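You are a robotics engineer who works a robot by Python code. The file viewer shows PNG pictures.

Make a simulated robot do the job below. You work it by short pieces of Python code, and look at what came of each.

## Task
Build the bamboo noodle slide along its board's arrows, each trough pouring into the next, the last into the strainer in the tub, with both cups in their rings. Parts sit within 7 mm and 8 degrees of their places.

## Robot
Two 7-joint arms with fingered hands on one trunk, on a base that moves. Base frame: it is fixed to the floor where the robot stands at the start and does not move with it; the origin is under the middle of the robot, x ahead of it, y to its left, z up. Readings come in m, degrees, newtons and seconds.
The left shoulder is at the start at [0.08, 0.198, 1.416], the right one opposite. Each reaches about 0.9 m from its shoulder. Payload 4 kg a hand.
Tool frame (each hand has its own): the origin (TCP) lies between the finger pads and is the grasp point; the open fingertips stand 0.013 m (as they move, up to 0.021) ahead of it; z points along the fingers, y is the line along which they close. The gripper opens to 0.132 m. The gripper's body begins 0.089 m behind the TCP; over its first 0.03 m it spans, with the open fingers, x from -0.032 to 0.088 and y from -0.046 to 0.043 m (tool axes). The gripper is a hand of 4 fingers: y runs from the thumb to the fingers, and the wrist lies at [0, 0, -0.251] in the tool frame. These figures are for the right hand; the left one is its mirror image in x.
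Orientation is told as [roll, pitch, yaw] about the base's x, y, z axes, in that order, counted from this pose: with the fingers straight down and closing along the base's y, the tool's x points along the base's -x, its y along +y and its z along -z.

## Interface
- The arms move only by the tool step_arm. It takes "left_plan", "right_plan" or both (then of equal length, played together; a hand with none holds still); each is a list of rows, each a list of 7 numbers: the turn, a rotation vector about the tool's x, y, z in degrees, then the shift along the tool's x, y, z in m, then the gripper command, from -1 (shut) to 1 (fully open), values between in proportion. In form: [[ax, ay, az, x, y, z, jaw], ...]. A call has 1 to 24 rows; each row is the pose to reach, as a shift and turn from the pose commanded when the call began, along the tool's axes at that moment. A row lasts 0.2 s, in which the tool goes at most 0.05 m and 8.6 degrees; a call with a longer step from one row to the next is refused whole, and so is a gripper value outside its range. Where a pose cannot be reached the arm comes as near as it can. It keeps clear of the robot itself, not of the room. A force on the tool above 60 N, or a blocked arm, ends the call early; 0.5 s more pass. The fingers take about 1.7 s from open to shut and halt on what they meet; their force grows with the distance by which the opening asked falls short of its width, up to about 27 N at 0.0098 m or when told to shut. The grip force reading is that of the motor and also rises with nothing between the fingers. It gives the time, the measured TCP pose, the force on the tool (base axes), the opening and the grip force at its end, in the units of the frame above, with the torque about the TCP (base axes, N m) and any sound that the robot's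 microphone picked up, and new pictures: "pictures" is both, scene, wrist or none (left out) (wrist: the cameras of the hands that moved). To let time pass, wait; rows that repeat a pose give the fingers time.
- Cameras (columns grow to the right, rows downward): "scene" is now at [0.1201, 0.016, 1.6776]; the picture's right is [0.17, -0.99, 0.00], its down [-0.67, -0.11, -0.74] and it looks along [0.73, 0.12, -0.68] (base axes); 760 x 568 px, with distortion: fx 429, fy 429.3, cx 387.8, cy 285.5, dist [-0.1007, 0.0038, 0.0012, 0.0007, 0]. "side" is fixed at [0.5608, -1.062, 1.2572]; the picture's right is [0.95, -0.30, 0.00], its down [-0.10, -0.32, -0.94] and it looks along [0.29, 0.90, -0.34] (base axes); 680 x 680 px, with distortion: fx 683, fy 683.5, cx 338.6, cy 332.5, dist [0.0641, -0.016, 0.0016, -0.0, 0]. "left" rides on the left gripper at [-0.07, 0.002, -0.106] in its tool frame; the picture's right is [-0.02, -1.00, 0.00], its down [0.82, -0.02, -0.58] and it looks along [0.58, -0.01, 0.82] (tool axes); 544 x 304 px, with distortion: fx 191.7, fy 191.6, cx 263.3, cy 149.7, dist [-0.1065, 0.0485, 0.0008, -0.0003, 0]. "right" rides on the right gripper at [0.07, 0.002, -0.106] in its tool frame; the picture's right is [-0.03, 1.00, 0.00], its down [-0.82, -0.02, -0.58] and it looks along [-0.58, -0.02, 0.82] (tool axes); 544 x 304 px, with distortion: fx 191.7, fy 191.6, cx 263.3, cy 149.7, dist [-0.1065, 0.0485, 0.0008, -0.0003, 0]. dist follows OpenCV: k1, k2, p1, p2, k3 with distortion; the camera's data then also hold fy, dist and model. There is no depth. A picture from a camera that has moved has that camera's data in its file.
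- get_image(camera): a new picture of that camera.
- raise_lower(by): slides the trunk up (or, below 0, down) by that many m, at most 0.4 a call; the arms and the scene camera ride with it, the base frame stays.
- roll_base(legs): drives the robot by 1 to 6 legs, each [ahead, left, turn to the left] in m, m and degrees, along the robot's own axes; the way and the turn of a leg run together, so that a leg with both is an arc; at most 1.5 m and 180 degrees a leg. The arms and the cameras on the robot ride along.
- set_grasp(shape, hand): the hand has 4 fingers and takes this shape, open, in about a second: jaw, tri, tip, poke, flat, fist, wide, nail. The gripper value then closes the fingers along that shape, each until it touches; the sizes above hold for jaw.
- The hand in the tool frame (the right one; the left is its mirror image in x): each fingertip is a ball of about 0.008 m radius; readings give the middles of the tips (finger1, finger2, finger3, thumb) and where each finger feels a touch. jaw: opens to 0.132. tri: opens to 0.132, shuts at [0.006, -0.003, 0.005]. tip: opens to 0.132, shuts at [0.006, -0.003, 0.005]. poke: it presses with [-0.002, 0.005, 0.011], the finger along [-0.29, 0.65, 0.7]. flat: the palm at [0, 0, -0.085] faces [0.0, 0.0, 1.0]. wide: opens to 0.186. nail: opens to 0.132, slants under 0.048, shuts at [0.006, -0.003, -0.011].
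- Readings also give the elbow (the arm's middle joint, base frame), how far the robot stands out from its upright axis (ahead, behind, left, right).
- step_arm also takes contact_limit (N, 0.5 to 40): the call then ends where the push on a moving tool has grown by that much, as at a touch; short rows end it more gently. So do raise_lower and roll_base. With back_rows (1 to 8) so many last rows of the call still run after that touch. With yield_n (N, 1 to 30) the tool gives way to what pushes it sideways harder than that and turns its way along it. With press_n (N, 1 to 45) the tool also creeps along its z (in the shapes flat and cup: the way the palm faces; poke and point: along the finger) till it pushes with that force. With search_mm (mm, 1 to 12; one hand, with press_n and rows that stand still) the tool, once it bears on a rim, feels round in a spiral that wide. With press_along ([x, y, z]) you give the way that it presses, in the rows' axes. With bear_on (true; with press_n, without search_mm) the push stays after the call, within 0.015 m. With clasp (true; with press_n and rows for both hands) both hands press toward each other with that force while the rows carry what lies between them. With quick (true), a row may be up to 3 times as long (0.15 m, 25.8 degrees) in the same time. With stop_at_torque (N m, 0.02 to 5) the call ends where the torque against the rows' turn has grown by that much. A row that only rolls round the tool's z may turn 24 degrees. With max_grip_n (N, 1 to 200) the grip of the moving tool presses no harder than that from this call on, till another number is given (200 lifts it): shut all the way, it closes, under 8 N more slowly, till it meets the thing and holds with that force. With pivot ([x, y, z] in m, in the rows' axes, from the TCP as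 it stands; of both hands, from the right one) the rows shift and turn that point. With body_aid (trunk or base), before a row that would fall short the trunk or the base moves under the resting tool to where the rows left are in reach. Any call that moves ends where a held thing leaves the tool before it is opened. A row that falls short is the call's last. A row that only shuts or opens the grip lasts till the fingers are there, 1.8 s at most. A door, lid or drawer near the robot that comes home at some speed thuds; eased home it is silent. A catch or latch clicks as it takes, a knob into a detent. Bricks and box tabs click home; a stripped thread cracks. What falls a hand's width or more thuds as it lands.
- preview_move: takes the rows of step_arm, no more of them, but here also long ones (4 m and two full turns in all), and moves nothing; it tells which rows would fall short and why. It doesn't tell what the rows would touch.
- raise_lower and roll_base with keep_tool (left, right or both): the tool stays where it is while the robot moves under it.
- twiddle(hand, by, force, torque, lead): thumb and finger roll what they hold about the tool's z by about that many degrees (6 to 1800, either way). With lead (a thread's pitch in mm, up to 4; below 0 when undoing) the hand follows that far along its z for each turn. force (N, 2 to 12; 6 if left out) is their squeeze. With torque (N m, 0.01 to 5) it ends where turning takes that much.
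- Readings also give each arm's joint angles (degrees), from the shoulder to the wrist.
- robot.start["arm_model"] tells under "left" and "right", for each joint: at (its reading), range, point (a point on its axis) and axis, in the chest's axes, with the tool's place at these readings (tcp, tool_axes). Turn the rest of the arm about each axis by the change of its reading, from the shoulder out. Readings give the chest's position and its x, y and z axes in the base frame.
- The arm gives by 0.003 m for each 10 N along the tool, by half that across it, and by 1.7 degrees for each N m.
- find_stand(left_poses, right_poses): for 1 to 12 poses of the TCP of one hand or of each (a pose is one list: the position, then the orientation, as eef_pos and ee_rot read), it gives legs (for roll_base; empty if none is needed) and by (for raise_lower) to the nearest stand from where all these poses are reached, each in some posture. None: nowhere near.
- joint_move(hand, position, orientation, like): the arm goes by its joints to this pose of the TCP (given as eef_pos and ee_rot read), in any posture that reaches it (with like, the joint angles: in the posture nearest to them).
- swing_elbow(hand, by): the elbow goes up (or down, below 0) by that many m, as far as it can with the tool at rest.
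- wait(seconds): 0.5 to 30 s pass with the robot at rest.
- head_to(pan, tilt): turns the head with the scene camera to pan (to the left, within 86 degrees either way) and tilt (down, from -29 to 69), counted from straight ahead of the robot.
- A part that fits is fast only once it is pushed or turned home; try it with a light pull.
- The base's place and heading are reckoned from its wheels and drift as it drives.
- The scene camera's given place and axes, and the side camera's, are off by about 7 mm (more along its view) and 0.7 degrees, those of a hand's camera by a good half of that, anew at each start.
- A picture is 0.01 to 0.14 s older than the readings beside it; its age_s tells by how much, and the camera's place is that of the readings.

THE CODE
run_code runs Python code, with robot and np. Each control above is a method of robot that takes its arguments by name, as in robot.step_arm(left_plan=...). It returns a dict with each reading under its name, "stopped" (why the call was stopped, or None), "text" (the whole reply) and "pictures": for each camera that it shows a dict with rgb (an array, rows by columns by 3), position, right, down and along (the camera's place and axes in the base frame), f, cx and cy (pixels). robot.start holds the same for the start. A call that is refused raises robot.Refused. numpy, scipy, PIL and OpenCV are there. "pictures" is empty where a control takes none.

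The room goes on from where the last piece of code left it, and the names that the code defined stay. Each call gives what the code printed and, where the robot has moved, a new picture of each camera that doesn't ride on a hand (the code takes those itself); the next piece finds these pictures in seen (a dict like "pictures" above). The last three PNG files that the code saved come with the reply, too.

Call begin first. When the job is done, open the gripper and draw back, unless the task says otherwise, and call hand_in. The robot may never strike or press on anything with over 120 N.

Request:
begin()

```text
The code runs in /workdir/runs/start0.
t: 0.0
left_eef_pos: [0.3501, 0.3982, 0.9869]
left_ee_rot: [0.1, 0.0, -0.1]
left_ft_force: [-0.2, 0.5, 0.7]
left_ft_torque: [-0.02, 0.0, -0.01]
left_width: 0.1319
left_grip_force: 0.0
left_shape: jaw
left_fingertips: [[-0.0184, 0.0736, 0.006], [0.0176, 0.0744, 0.0051], [0.0178, -0.0735, 0.0051], [-0.0175, -0.0744, 0.0051]]
left_joint angles: [36.5, -30.7, 65.3, 78.2, 60.1, -148.1, 113.7]
left_elbow: [0.1104, 0.2191, 1.1553]
right_eef_pos: [0.3887, -0.0188, 1.0866]
right_ee_rot: [0.1, 0.0, 0.0]
right_ft_force: [0.4, -0.1, 0.0]
right_ft_torque: [-0.02, -0.03, -0.02]
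right_width: 0.132
right_grip_force: 0.0
right_shape: jaw
right_fingertips: [[0.0184, 0.0741, 0.0055], [-0.0181, 0.0741, 0.0055], [-0.0182, -0.0742, 0.0049], [0.0183, -0.0746, 0.0053]]
right_joint angles: [-30.0, -34.8, 95.2, 57.9, 105.8, 163.9, 45.8]
right_elbow: [0.1396, -0.165, 1.2248]
trunk travel left (down, up): [-0.825, 0.015]
robot x, y, heading: [-0.0013, -0.0025, -0.1]
stands out: [0.449, 0.275, 0.481, 0.323]
chest position: [0.0015, 0.0017, 1.416]
chest axes: [[1.0, 0.0, -0.0012], [0.0, 1.0, -0.0007], [0.0012, 0.0007, 1.0]]
head pan, tilt: [9.5, 42.6]
at 0 s; pictures: scene, side
```

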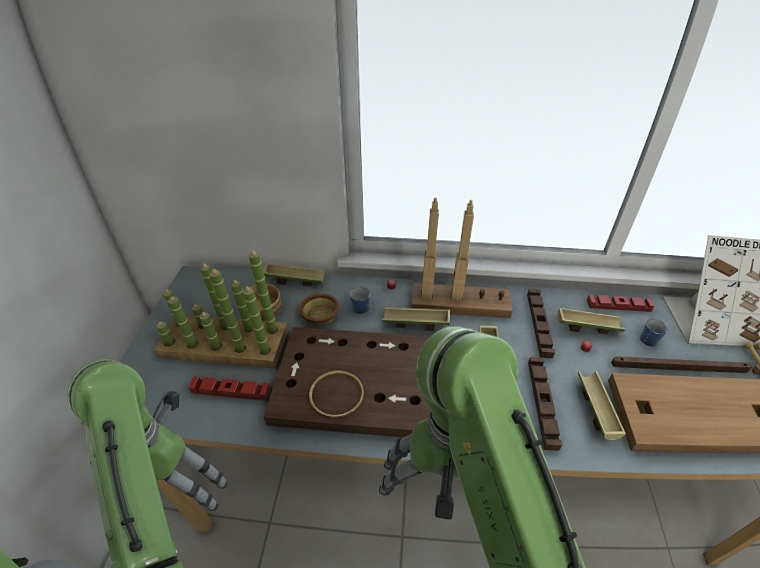

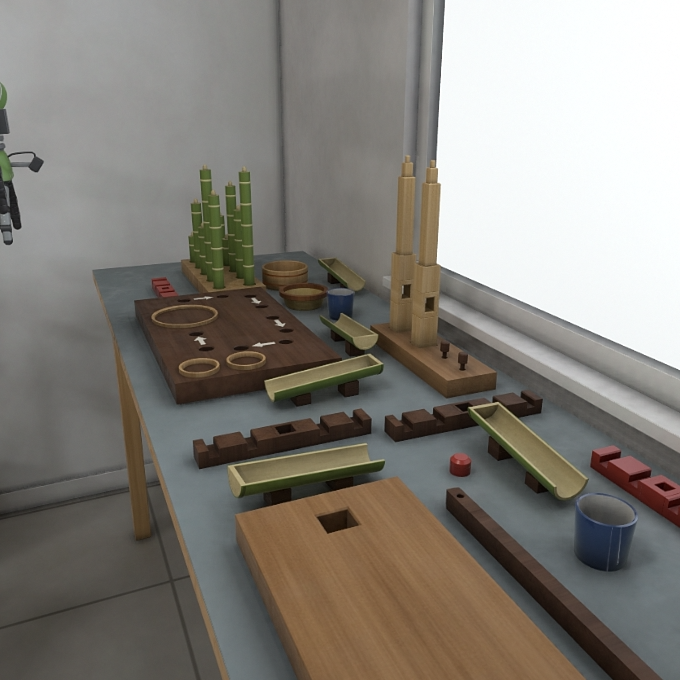

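```python
import cv2, json
from PIL import Image
print(robot.start.keys())
print(robot.start['arm_model'])
for k,v in robot.start['pictures'].items():
    print(k,{a:(b if a!='rgb' else b.shape) for a,b in v.items()})
def save(rgb,name,scale=1,box=None):
    im=Image.fromarray(np.asarray(rgb).astype(np.uint8))
    if box: im=im.crop(box)
    if scale!=1: im=im.resize((int(im.width*scale),int(im.height*scale)),Image.LANCZOS)
    im.save(name)
save(robot.start['pictures']['scene']['rgb'],'a.png',3.5,(140,230,470,450))
save(robot.start['pictures']['scene']['rgb'],'b.png',3.5,(440,190,760,470))
save(robot.start['pictures']['side']['rgb'],'c.png',3.5,(110,140,450,430))
```

```text
dict_keys(['stopped', 'text', 't', 'left_eef_pos', 'left_ee_rot', 'left_ft_force', 'left_ft_torque', 'left_width', 'left_grip_force', 'left_shape', 'left_fingertips', 'left_joint angles', 'left_elbow', 'right_eef_pos', 'right_ee_rot', 'right_ft_force', 'right_ft_torque', 'right_width', 'right_grip_force', 'right_shape', 'right_fingertips', 'right_joint angles', 'right_elbow', 'trunk travel left (down, up)', 'robot x, y, heading', 'stands out', 'chest position', 'chest axes', 'head pan, tilt', 'pictures', 'arm_model'])
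{'left': {'at': [36.47, -30.67, 65.33, 78.16, 60.15, -148.05, 113.68], 'range': [[-107.0, 107.0], [-66.0, 124.0], [-26.0, 95.0], [2.0, 147.0], [-164.0, 164.0], [-164.0, 164.0], [-172.0, 172.0]], 'point': [[0.0781, 0.1965, 0.1004], [0.0783, 0.1965, 0.0004], [0.0095, 0.1457, -0.1442], [0.1103, 0.2202, -0.2617], [0.1939, 0.282, -0.2569], [0.3476, 0.3956, -0.1761], [0.3478, 0.3958, -0.2461]], 'axis': [[-0.0012, -0.0007, 1.0], [0.5944, -0.8042, 0.0002], [0.5944, -0.8042, 0.0002], [0.5944, -0.8042, 0.0002], [-0.7408, -0.5476, -0.3891], [-0.3494, -0.7941, 0.4973], [-0.002, -0.0027, 1.0]], 'slides': [False, False, False, False, False, False, False], 'tcp': [0.3481, 0.3963, -0.4275], 'tool_axes': [[-1.0, 0.0007, -0.002], [0.0007, 1.0, 0.0027], [0.002, 0.0027, -1.0]]}, 'right': {'at': [-29.98, -34.8, 95.15, 57.92, 105.8, 163.87, 45.78], 'range': [[-107.0, 107.0], [-66.0, 124.0], [-26.0, 95.0], [2.0, 147.0], [-164.0, 164.0], [-164.0, 164.0], [-172.0, 172.0]], 'point': [[0.0781, -0.1986, 0.1001], [0.0783, -0.1985, 0.0001], [-0.0046, -0.2463, -0.138], [0.1373, -0.1645, -0.1895], [0.2266, -0.113, -0.1748], [0.3848, -0.0217, -0.0763], [0.3851, -0.0216, -0.1463]], 'axis': [[0.0012, 0.0007, -1.0], [0.4997, -0.8662, 0.0], [0.4997, -0.8662, 0.0], [0.4997, -0.8662, 0.0], [0.7623, 0.4397, 0.4749], [0.6062, 0.6219, -0.4957], [0.0048, 0.0025, -1.0]], 'slides': [False, False, False, False, False, False, False], 'tcp': [0.386, -0.0211, -0.3276], 'tool_axes': [[-1.0, 0.0, -0.0048], [0.0, 1.0, 0.0025], [0.0048, 0.0025, -1.0]]}}
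scene {'position': array([0.1201, 0.016 , 1.6776]), 'right': array([ 1.658e-01, -9.862e-01,  5.000e-04]), 'down': array([-0.6679, -0.1127, -0.7356]), 'along': array([ 0.7255,  0.1216, -0.6774]), 'f': 429.0, 'cx': 387.8, 'cy': 285.5, 'fy': 429.3, 'dist': array([-0.1007,  0.0038,  0.0012,  0.0007,  0.    ]), 'model': 'radial', 'age_s': 0.048, 'rgb': (568, 760, 3)}
right {'position': array([ 0.3183, -0.0193,  1.1932]), 'right': array([0.0251, 0.9997, 0.002 ]), 'down': array([ 0.8147, -0.0216,  0.5795]), 'along': array([ 0.5793, -0.0129, -0.815 ]), 'f': 191.7, 'cx': 263.3, 'cy': 149.7, 'fy': 191.6, 'dist': array([-0.1065,  0.0485,  0.0008, -0.0003,  0.    ]), 'model': 'radial', 'age_s': 0.027, 'rgb': (304, 544, 3)}
left {'position': array([0.4206, 0.3983, 1.0949]), 'right': array([ 0.0247, -0.9997, -0.0027]), 'down': array([-0.8158, -0.0217,  0.5779]), 'along': array([-0.5778, -0.0121, -0.8161]), 'f': 191.7, 'cx': 263.3, 'cy': 149.7, 'fy': 191.6, 'dist': array([-0.1065,  0.0485,  0.0008, -0.0003,  0.    ]), 'model': 'radial', 'age_s': 0.05, 'rgb': (304, 544, 3)}
side {'position': array([ 0.5608, -1.062 ,  1.2572]), 'right': array([ 0.9524, -0.3049,  0.    ]), 'down': array([-0.1023, -0.3195, -0.942 ]), 'along': array([ 0.2873,  0.8972, -0.3355]), 'f': 683.0, 'cx': 338.6, 'cy': 332.5, 'fy': 683.5, 'dist': array([ 0.0641, -0.016 ,  0.0016, -0.    ,  0.    ]), 'model': 'radial', 'age_s': 0.1, 'rgb': (680, 680, 3)}
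at 0 s; pictures: a.png, b.png, c.png
```

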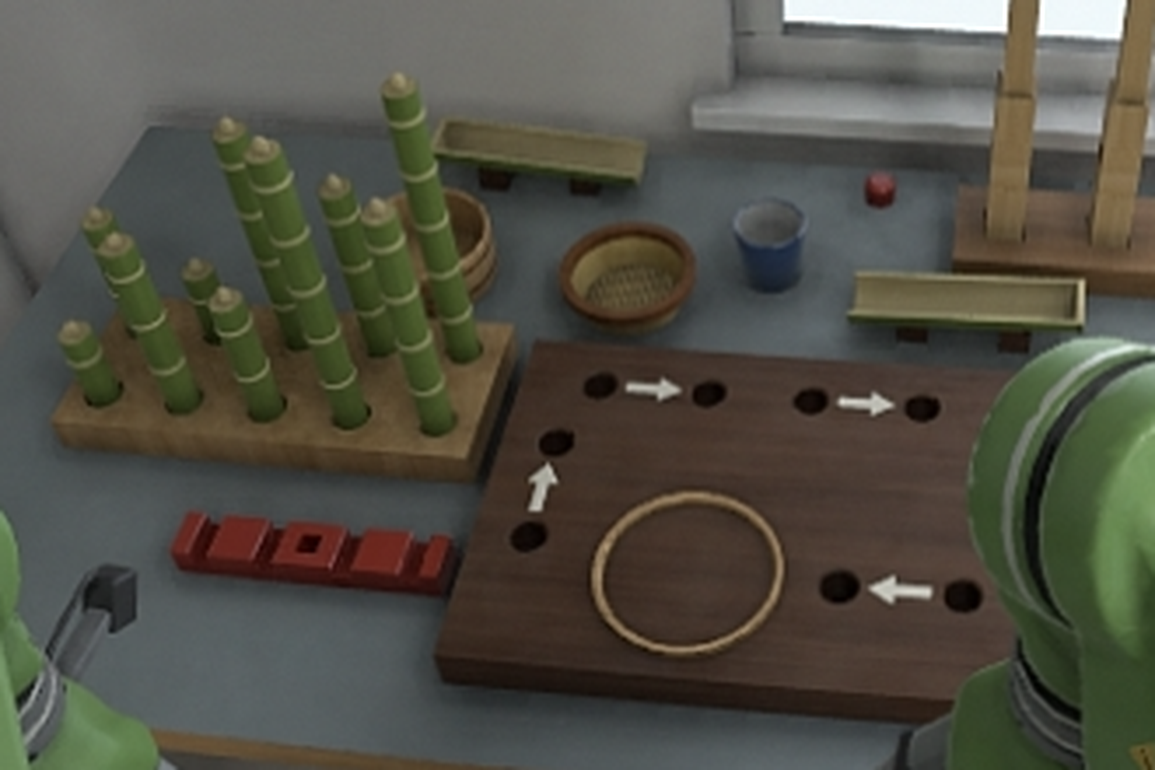

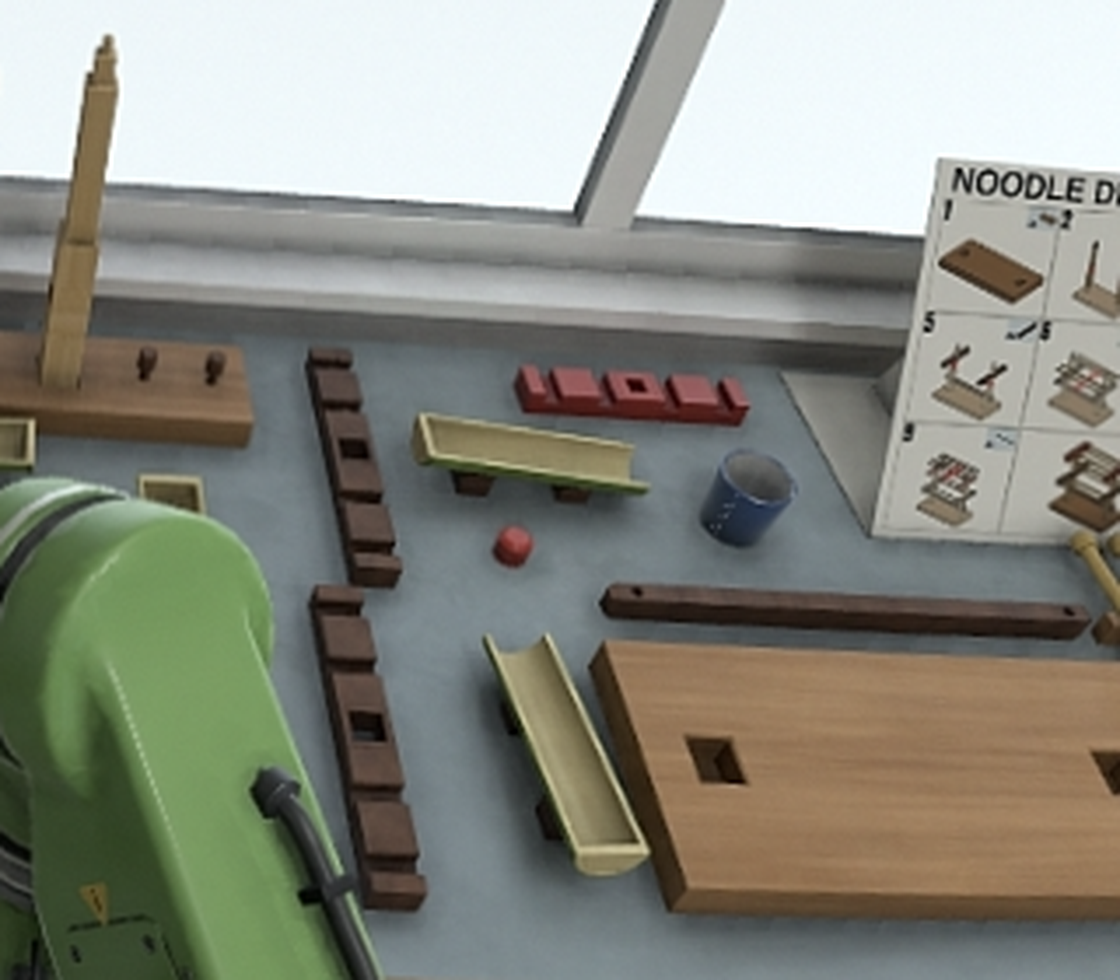

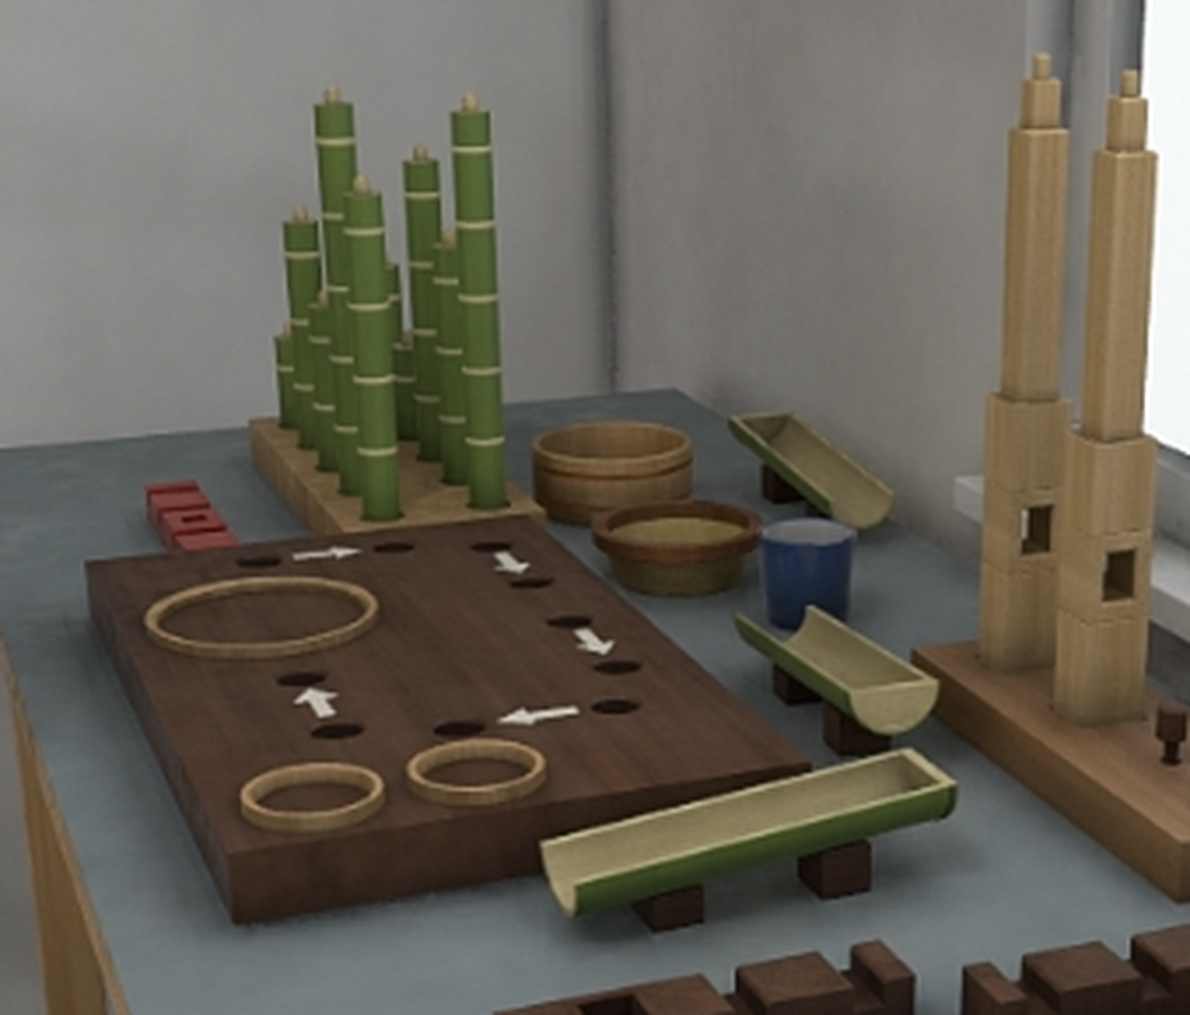

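```python
from scipy.spatial.transform import Rotation as Rot
np.set_printoptions(precision=4,suppress=True,linewidth=160)
R0=np.array([[-1,0,0],[0,1,0],[0,0,-1.]])
def rpy2R(r): return Rot.from_euler('xyz',r,degrees=True).as_matrix()@R0
def R2rpy(R): return Rot.from_matrix(R@R0.T).as_euler('xyz',degrees=True)
def camK(c): return np.array([[c['f'],0,c['cx']],[0,c['fy'],c['cy']],[0,0,1.]])
def camR(c): return np.stack([c['right'],c['down'],c['along']],1)
def ray(c,u,v):
    p=cv2.undistortPointsIter(np.array([[[u,v]]],float),camK(c),np.array(c['dist'],float),None,None,(cv2.TERM_CRITERIA_COUNT|cv2.TERM_CRITERIA_EPS,100,1e-10))[0,0]
    d=camR(c)@np.array([p[0],p[1],1.]); return np.array(c['position'],float),d/np.linalg.norm(d)
def proj(c,P):
    P=np.atleast_2d(np.array(P,float)); q=(P-c['position'])@camR(c)
    uv,_=cv2.projectPoints(q.reshape(-1,1,3),np.zeros(3),np.zeros(3),camK(c),np.array(c['dist'],float)); return uv.reshape(-1,2)
def onz(c,u,v,z):
    o,d=ray(c,u,v); return o+d*(z-o[2])/d[2]
def tri(obs):
    A=np.zeros((3,3));b=np.zeros(3);rs=[]
    for c,u,v in obs:
        o,d=ray(c,u,v);M=np.eye(3)-np.outer(d,d);A+=M;b+=M@o;rs.append((o,M))
    P=np.linalg.solve(A,b); return P,[round(float(np.linalg.norm(M@(P-o))),4) for o,M in rs]
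S0=robot.start['pictures']['scene'];D0=robot.start['pictures']['side']
r=robot.head_to(pan=-40,tilt=35)
S1=r['pictures']['scene']
save(S1['rgb'],'a.png',2)
for nm,a,b in [('hole1',(528,536),(259,562)),('hole2',(556,441),(394,547)),('hole3',(601,385),(490,546)),('hole4',(709,393),(531,582)),('hole5',(811,401),(570,622)),('hole6',(922,408),(618,667)),('hole9',(962,596),(337,731)),('hole10',(839,586),(301,679))]:
    print(nm,tri([(S0,140+a[0]/3.5-.36,230+a[1]/3.5-.36),(D0,110+b[0]/3.5-.36,140+b[1]/3.5-.36)]))
```

```text
hole1 (array([0.6628, 0.3391, 0.8361]), [0.0092, 0.0092])
hole2 (array([0.744 , 0.3455, 0.8359]), [0.0094, 0.0094])
hole3 (array([0.7997, 0.3288, 0.836 ]), [0.0095, 0.0095])
hole4 (array([0.8077, 0.2488, 0.8354]), [0.0106, 0.0106])
hole5 (array([0.8141, 0.1739, 0.8339]), [0.0105, 0.0105])
hole6 (array([0.8216, 0.0933, 0.8336]), [0.0108, 0.0108])
hole9 (array([0.6694, 0.0459, 0.8338]), [0.0104, 0.0104])
hole10 (array([0.6621, 0.126 , 0.8347]), [0.0097, 0.0097])
at 2 s; pictures: scene, side, a.png
```

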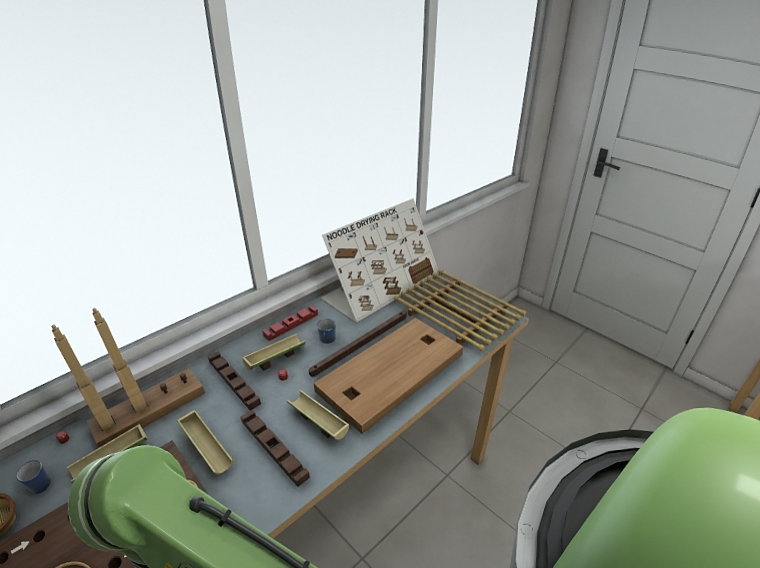

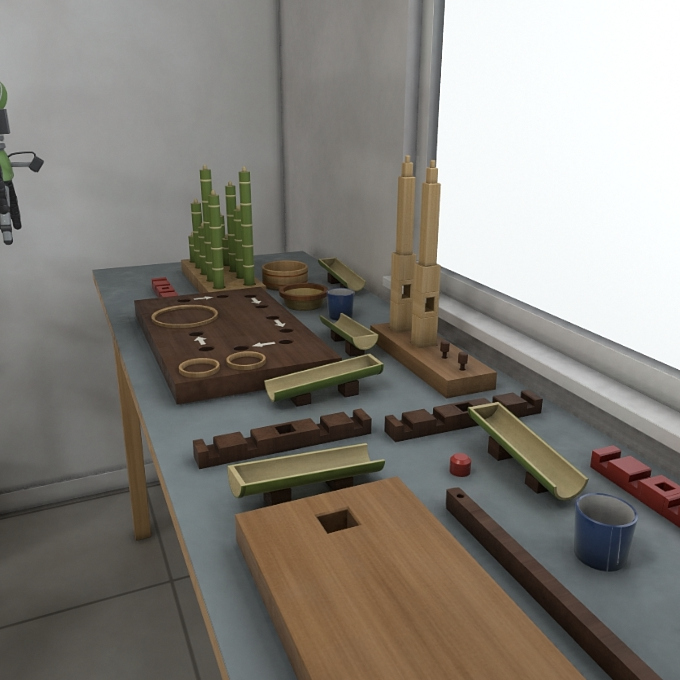

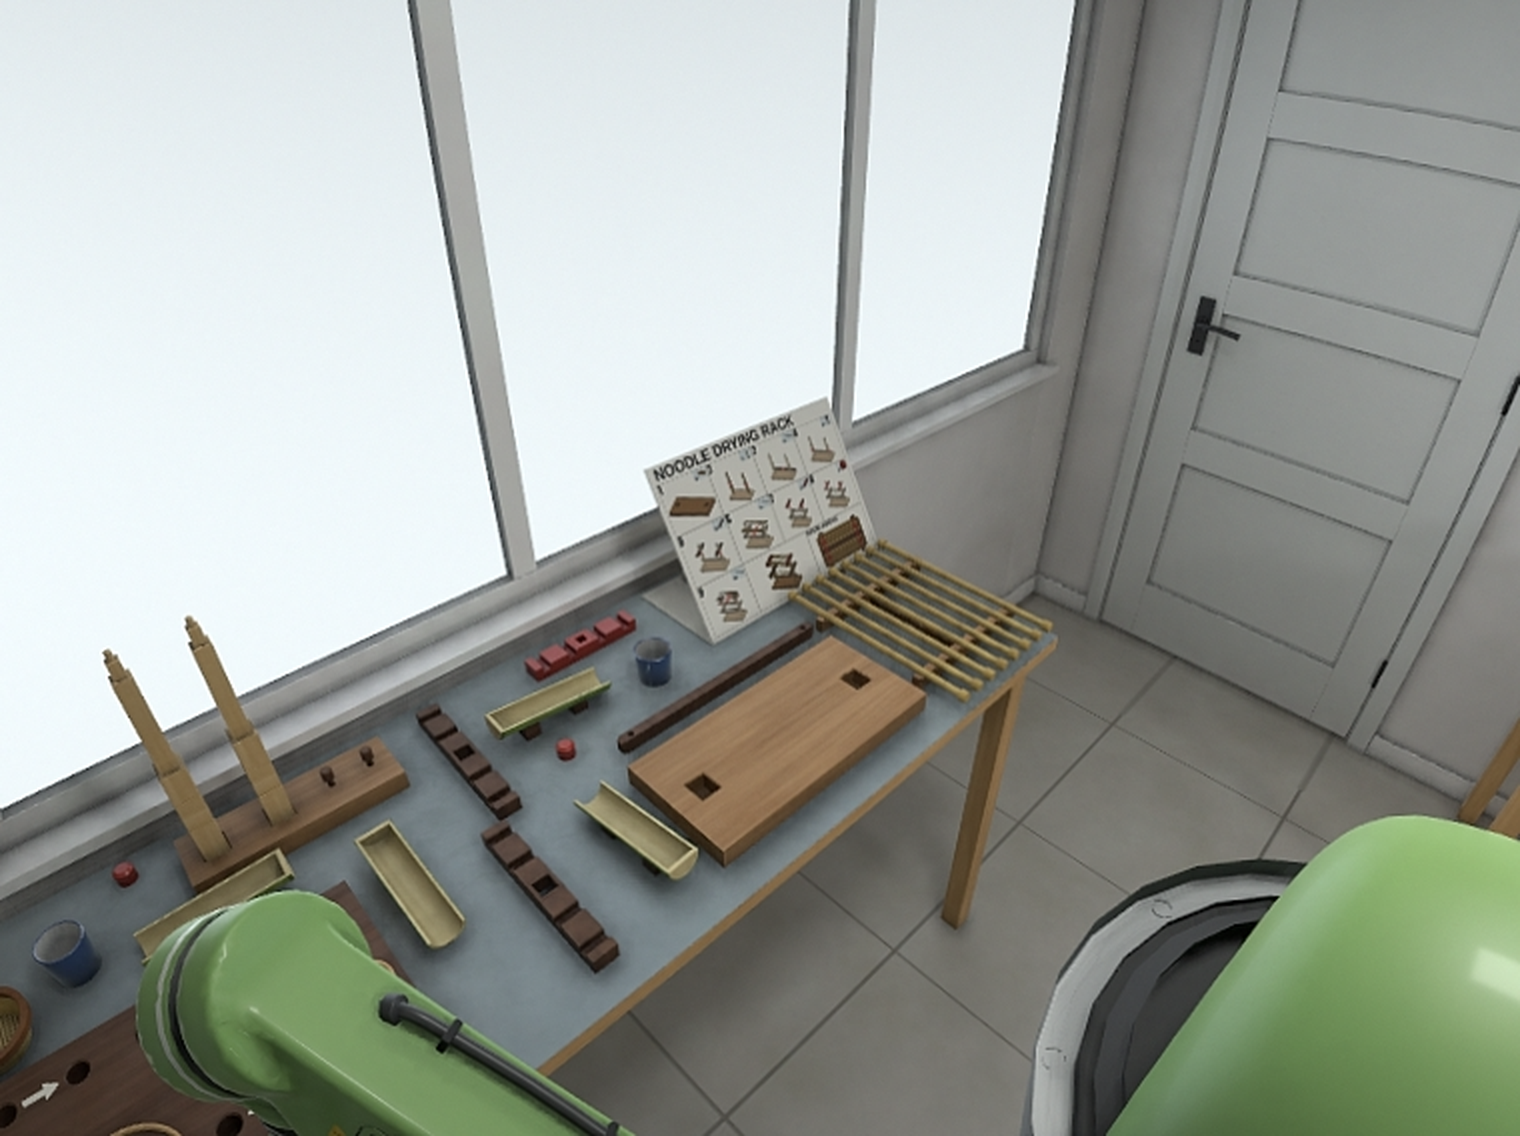

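```python
ST={}
def upd(r):
    for k,v in r.items():
        if k!='pictures': ST[k]=v
    return r
upd(robot.start); upd(r)
JAW={'left':1.0,'right':1.0}
def pose(h): return np.array(ST[h+'_eef_pos'],float), rpy2R(ST[h+'_ee_rot'])
def w2j(w): return float(np.clip(w/0.132*2-1,-1,1))
def brief(h,r=None):
    r=r or ST
    print(h,'pos',np.array(r[h+'_eef_pos']),'rot',r[h+'_ee_rot'],'F',r[h+'_ft_force'],'T',r[h+'_ft_torque'],'w',r[h+'_width'],'g',r[h+'_grip_force'],'stop:',r.get('stopped'))
def mkrows(p0,Ra,p1,Rb,jaw,step=0.03,astep=6.0,n=None):
    dp=Ra.T@(np.array(p1)-p0); rv=np.degrees(Rot.from_matrix(Ra.T@Rb).as_rotvec())
    if n is None: n=int(max(1,np.ceil(np.linalg.norm(dp)/step),np.ceil(np.linalg.norm(rv)/astep)))
    return [list(map(float,np.r_[rv*(i+1)/n,dp*(i+1)/n,jaw])) for i in range(n)]
def go(h,p=None,R=None,jaw=None,step=0.03,astep=6.0,quiet=False,**kw):
    p0,Ra=pose(h)
    p=p0 if p is None else np.array(p,float)
    R=Ra if R is None else (rpy2R(R) if np.ndim(R)==1 else R)
    if jaw is not None: JAW[h]=jaw
    for it in range(12):
        p0,Ra=pose(h)
        rows=mkrows(p0,Ra,p,R,JAW[h],step,astep)
        r=upd(robot.step_arm(**{h+'_plan':rows[:24]},**kw))
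        if r['stopped'] or len(rows)<=24: break
    p0,Ra=pose(h)
    e=np.linalg.norm(p0-p); ea=np.degrees(Rot.from_matrix(Ra.T@R).magnitude())
    if not quiet or r['stopped'] or e>0.004 or ea>1.5: 
        brief(h); print('   err mm',np.round((p0-p)*1000,1),'deg',round(ea,2))
    return r
def prev(h,p,R):
    p0,Ra=pose(h); R=rpy2R(R) if np.ndim(R)==1 else R
    r=robot.preview_move(**{h+'_plan':mkrows(p0,Ra,p,R,JAW[h],n=6)})
    return r['text']
print(prev('right',[0.33,-0.40,1.08],[0,0,0]))
r=go('right',[0.33,-0.40,1.08],[0,0,0])
print(r['text'])
r=upd(robot.head_to(pan=8,tilt=48))
S2=r['pictures']['scene']
save(S2['rgb'],'a.png',3.5,(150,180,550,420))
```

```text
right hand would fall short: row 1, 2, 3, 4, 5, 6 (row 1: joint 3, 6 at its end (1 is at the shoulder); short by 0.043 m and 0.0 degrees; no clear posture reaches the last pose from here; it does with the base 0.071 m ahead and 0.071 to the left; it does with the tool turned by [-15.0, 0.0, 0.0] degrees about the base axes; with body_aid the robot looks for a place from which the rows are in reach)
right fingertips at the last pose, as now bent (base frame): [[0.31, -0.328, 1.075], [0.346, -0.328, 1.075], [0.346, -0.476, 1.075], [0.31, -0.476, 1.075]]
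right pos [ 0.3855 -0.0391  1.0839] rot [0.4, -0.4, 0.0] F [-0.1, 0.0, -0.5] T [0.04, 0.01, 0.02] w 0.132 g 0.1 stop: None
   err mm [ 55.5 360.9   3.9] deg 0.57
t: 2.2
left_eef_pos: [0.3506, 0.3967, 0.9875]
left_ee_rot: [0.1, 0.1, -0.1]
left_ft_force: [0.2, -0.6, -1.1]
left_ft_torque: [0.0, 0.03, 0.01]
left_width: 0.1319
left_grip_force: 0.0
left_shape: jaw
left_fingertips: [[-0.0184, 0.0736, 0.006], [0.0176, 0.0744, 0.0051], [0.0178, -0.0735, 0.0051], [-0.0175, -0.0744, 0.0051]]
left_joint angles: [36.4, -30.7, 65.5, 78.0, 60.2, -148.2, 113.9]
left_elbow: [0.1104, 0.2191, 1.1553]
right_eef_pos: [0.3855, -0.0391, 1.0839]
right_ee_rot: [0.4, -0.4, 0.0]
right_ft_force: [-0.1, 0.0, -0.5]
right_ft_torque: [0.04, 0.01, 0.02]
right_width: 0.132
right_grip_force: 0.1
right_shape: jaw
right_fingertips: [[0.0184, 0.0741, 0.0055], [-0.0181, 0.0741, 0.0055], [-0.0182, -0.0742, 0.0049], [0.0183, -0.0746, 0.0053]]
right_joint angles: [-27.2, -38.6, 95.3, 61.7, 106.9, 163.0, 43.9]
right_elbow: [0.127, -0.1725, 1.224]
right hand out of reach, approached as far as the arm can: row 1 (row 1: joint 3, 6 at its end (1 is at the shoulder); short by 0.01 m and 0.0 degrees)
right joints allow a turn about the tool's z of: [120.0, -210.0]
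trunk travel left (down, up): [-0.825, 0.015]
robot x, y, heading: [-0.0013, -0.0025, -0.1]
stands out: [0.445, 0.275, 0.48, 0.322]
chest position: [0.0009, 0.0012, 1.4153]
chest axes: [[1.0, 0.0, -0.0007], [0.0, 1.0, 0.0], [0.0007, 0.0, 1.0]]
head pan, tilt: [-40.0, 35.0]
at 4 s; pictures: scene, side, a.png
```

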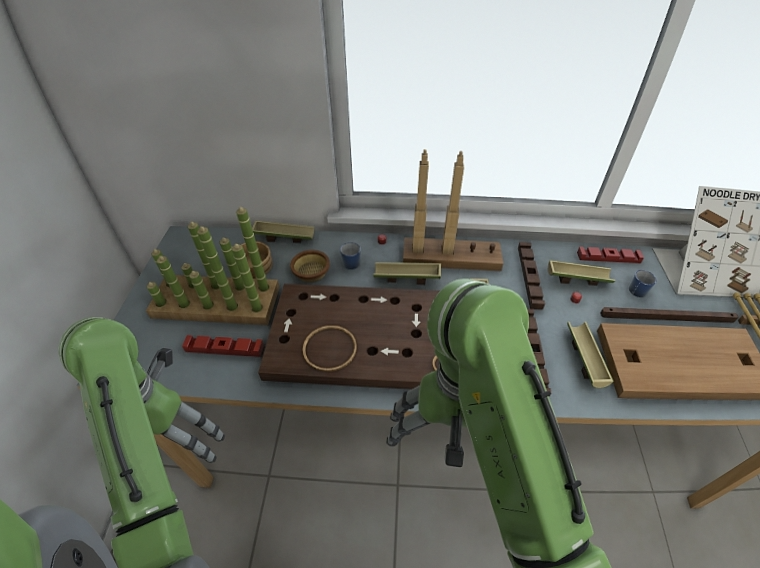

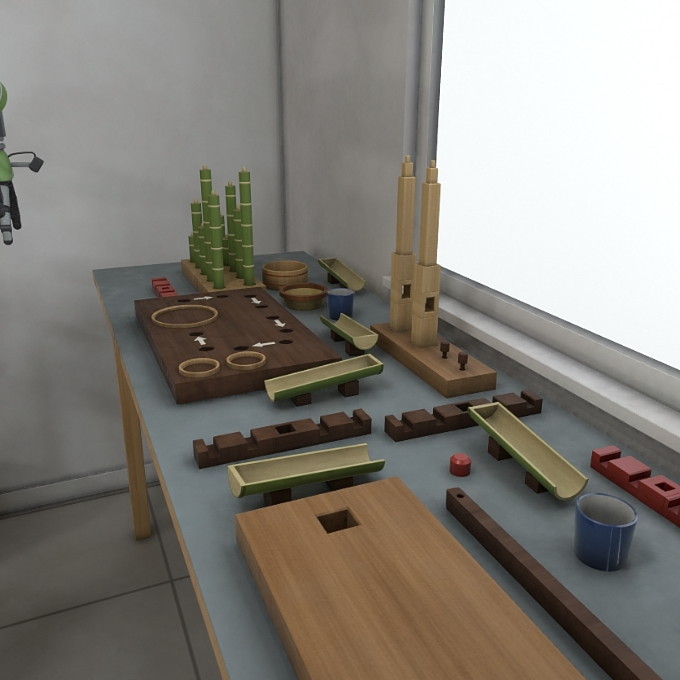

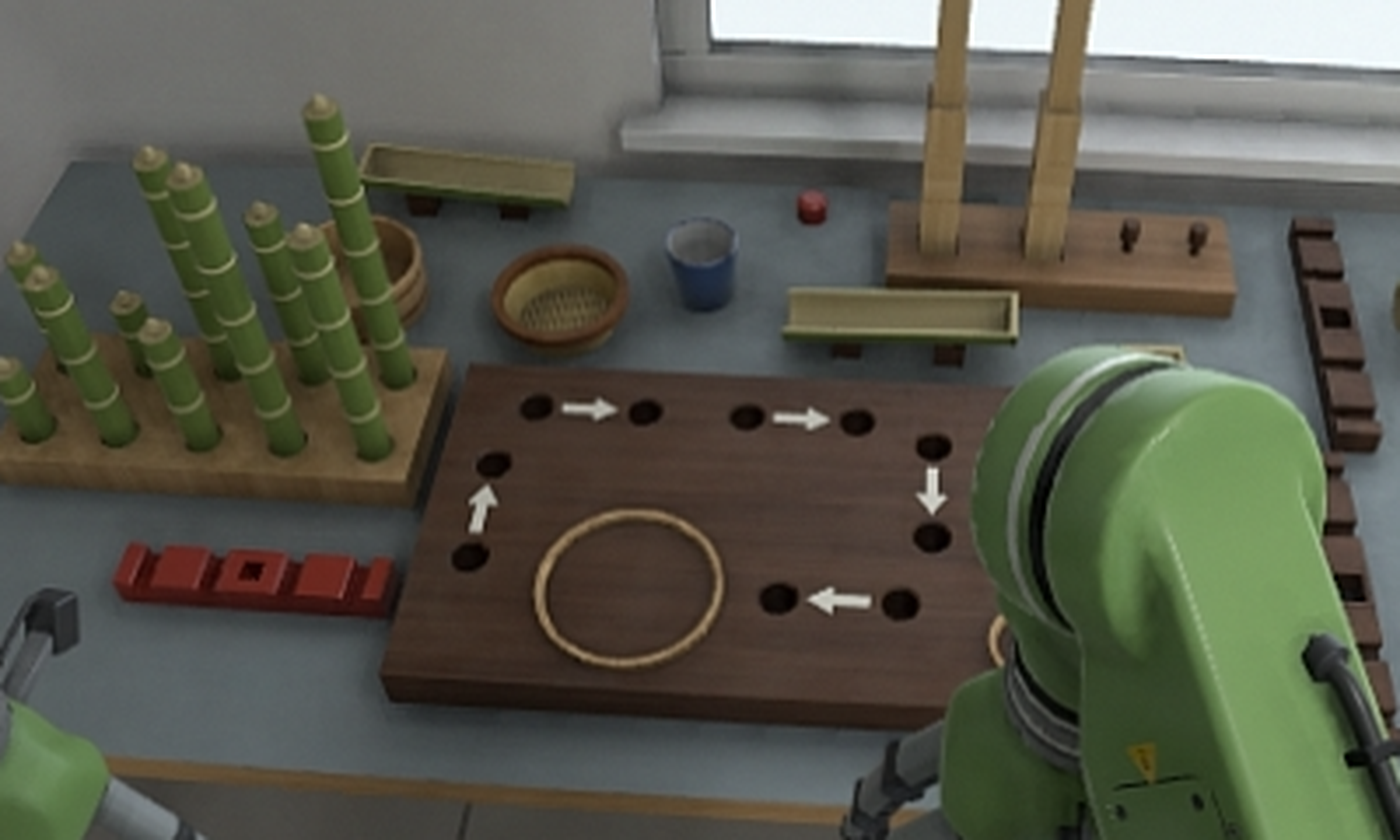

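```python
AM=robot.start['arm_model']
def _rot(ax,a):
    K=np.array([[0,-ax[2],ax[1]],[ax[2],0,-ax[0]],[-ax[1],ax[0],0]]); return np.eye(3)+np.sin(a)*K+(1-np.cos(a))*K@K
AMN={h:dict(at=np.array(AM[h]['at']),rng=np.array(AM[h]['range']),pt=np.array(AM[h]['point']),ax=np.array([np.array(a)/np.linalg.norm(a) for a in AM[h]['axis']]),tcp=np.array(AM[h]['tcp']),R=Rot.from_matrix(np.array(AM[h]['tool_axes']).T).as_matrix()) for h in AM}
def fk(h,q):
    m=AMN[h];R=np.eye(3);t=np.zeros(3);P=[];A=[]
    for i in range(7):
        P.append(R@m['pt'][i]+t);A.append(R@m['ax'][i])
        Ri=_rot(m['ax'][i],np.radians(q[i]-m['at'][i])); ti=m['pt'][i]-Ri@m['pt'][i]
        t=R@ti+t;R=R@Ri
    return R@m['tcp']+t,R@m['R'],np.array(P),np.array(A)
def ik(h,p,R,q0,margin=2,it=80):
    m=AMN[h];q=np.array(q0,float);lo=m['rng'][:,0]+margin;hi=m['rng'][:,1]-margin;q=np.clip(q,lo,hi)
    for k in range(it):
        pc,Rc,P,A=fk(h,q)
        e=np.r_[p-pc,0.25*Rot.from_matrix(R@Rc.T).as_rotvec()]
        if np.linalg.norm(e)<3e-4: return q,True
        J=np.vstack([np.cross(A,pc-P).T,0.25*A.T])
        free=np.ones(7,bool)
        for _ in range(3):
            Jf=J*free; dq=Jf.T@np.linalg.solve(Jf@Jf.T+2e-4*np.eye(6),e)
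            bad=((q<=lo+1e-6)&(dq<0))|((q>=hi-1e-6)&(dq>0))
            if not bad.any(): break
            free&=~bad
        dq=np.degrees(dq); mx=np.abs(dq).max()
        if mx>20: dq*=20/mx
        q=np.clip(q+dq,lo,hi)
    return q,False
def chest(): return np.array(ST['chest position']),np.array(ST['chest axes']).T
for h in ['left','right']:
    p,R,P,A=fk(h,ST[h+'_joint angles']);c,Rc=chest();print(Rc@p+c,ST[h+'_eef_pos'],R2rpy(Rc@R))
    print(np.linalg.norm(np.diff(P,axis=0),axis=1),[round(np.degrees(np.arccos(A[i]@A[i+1])),1) for i in (4,5)])
rng=np.random.default_rng(0)
def iks(h,p,R,n=6,q0=None):
    m=AMN[h]
    for k in range(n):
        q=(m['at'] if q0 is None else q0) if k==0 else rng.uniform(m['rng'][:,0],m['rng'][:,1])*np.array([.3,1,1,1,1,1,1])
        q,ok=ik(h,np.array(p),R,q,it=50)
        if ok: return q
    return None
for pitch in [0,-30,-60,-90]:
    print('pitch',pitch,'rows: z rel. shoulder; cols: x=0.2..1.0')
    for z in np.arange(-0.1,-0.75,-0.1):
        print('%5.2f'%z,''.join('#' if iks('right',[x,-0.198,z],rpy2R([0,pitch,0]),4) is not None else '.' for x in np.arange(0.2,1.01,0.05)))
```

```text
[0.3497 0.3974 0.987 ] [0.351, 0.3976, 0.9868] [ 0.0888 -0.0175 -0.0345]
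[0.1    0.168  0.1718 0.1041 0.2075 0.07  ] [np.float64(60.0), np.float64(60.0)]
[ 0.3852 -0.0389  1.0844] [0.3868, -0.0392, 1.0843] [ 0.4596 -0.3802  0.0531]
[0.1    0.168  0.1717 0.1041 0.2075 0.07  ] [np.float64(60.0), np.float64(60.0)]
pitch 0 rows: z rel. shoulder; cols: x=0.2..1.0
-0.10 ..........#......
-0.20 ........###......
-0.30 ......#####......
-0.40 ###########......
-0.50 ##########.......
-0.60 #########........
-0.70 #######..........
pitch -30 rows: z rel. shoulder; cols: x=0.2..1.0
-0.10 ........#####....
-0.20 ...###########...
-0.30 ...##########....
-0.40 ..###########....
-0.50 .###########.....
-0.60 ....#####........
-0.70 .#..##.##........
pitch -60 rows: z rel. shoulder; cols: x=0.2..1.0
-0.10 ....###########..
-0.20 ....###########..
-0.30 ....#########....
-0.40 ....####.#####...
-0.50 #...#####.###....
-0.60 .#.########......
-0.70 #..#.###.........
pitch -90 rows: z rel. shoulder; cols: x=0.2..1.0
-0.10 .....#######.#.#.
-0.20 ....######.####..
-0.30 ...#.########.#..
-0.40 ####.########....
-0.50 #.##.####.#......
-0.60 #######..........
-0.70 .................
at 4 s; pictures: none, as the robot has not moved
```

```python
r=go('right',[0.38,-0.06,0.98],[0,0,0])
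r=go('right',[0.35,-0.42,0.98],[0,0,0])
r=upd(robot.head_to(pan=0,tilt=69)); save(r['pictures']['scene']['rgb'],'a.png',1.5); S3=r['pictures']['scene']
r=upd(robot.head_to(pan=8,tilt=45)); S4=r['pictures']['scene']
save(S4['rgb'],'b.png',3.5,(140,210,560,440))
save(robot.get_image(camera='right')['pictures']['right']['rgb'],'c.png',2.5)
```

```text
right pos [ 0.3794 -0.0608  0.9827] rot [-0.1, -0.4, 0.0] F [-0.3, 0.3, -0.5] T [0.02, -0.01, -0.01] w 0.132 g 0.1 stop: None
   err mm [-0.6 -0.8  2.7] deg 0.41
right pos [ 0.3658 -0.2089  0.9812] rot [0.0, 0.0, 0.1] F [-0.7, -0.2, -0.1] T [-0.01, -0.03, -0.02] w 0.132 g 0.0 stop: stopped in row 7 (right hand): the arm was blocked (arm near the robot's body); the commanded pose is now the measured one
   err mm [ 15.8 211.1   1.2] deg 0.1
at 11 s; pictures: scene, side, a.png, b.png, c.png
```

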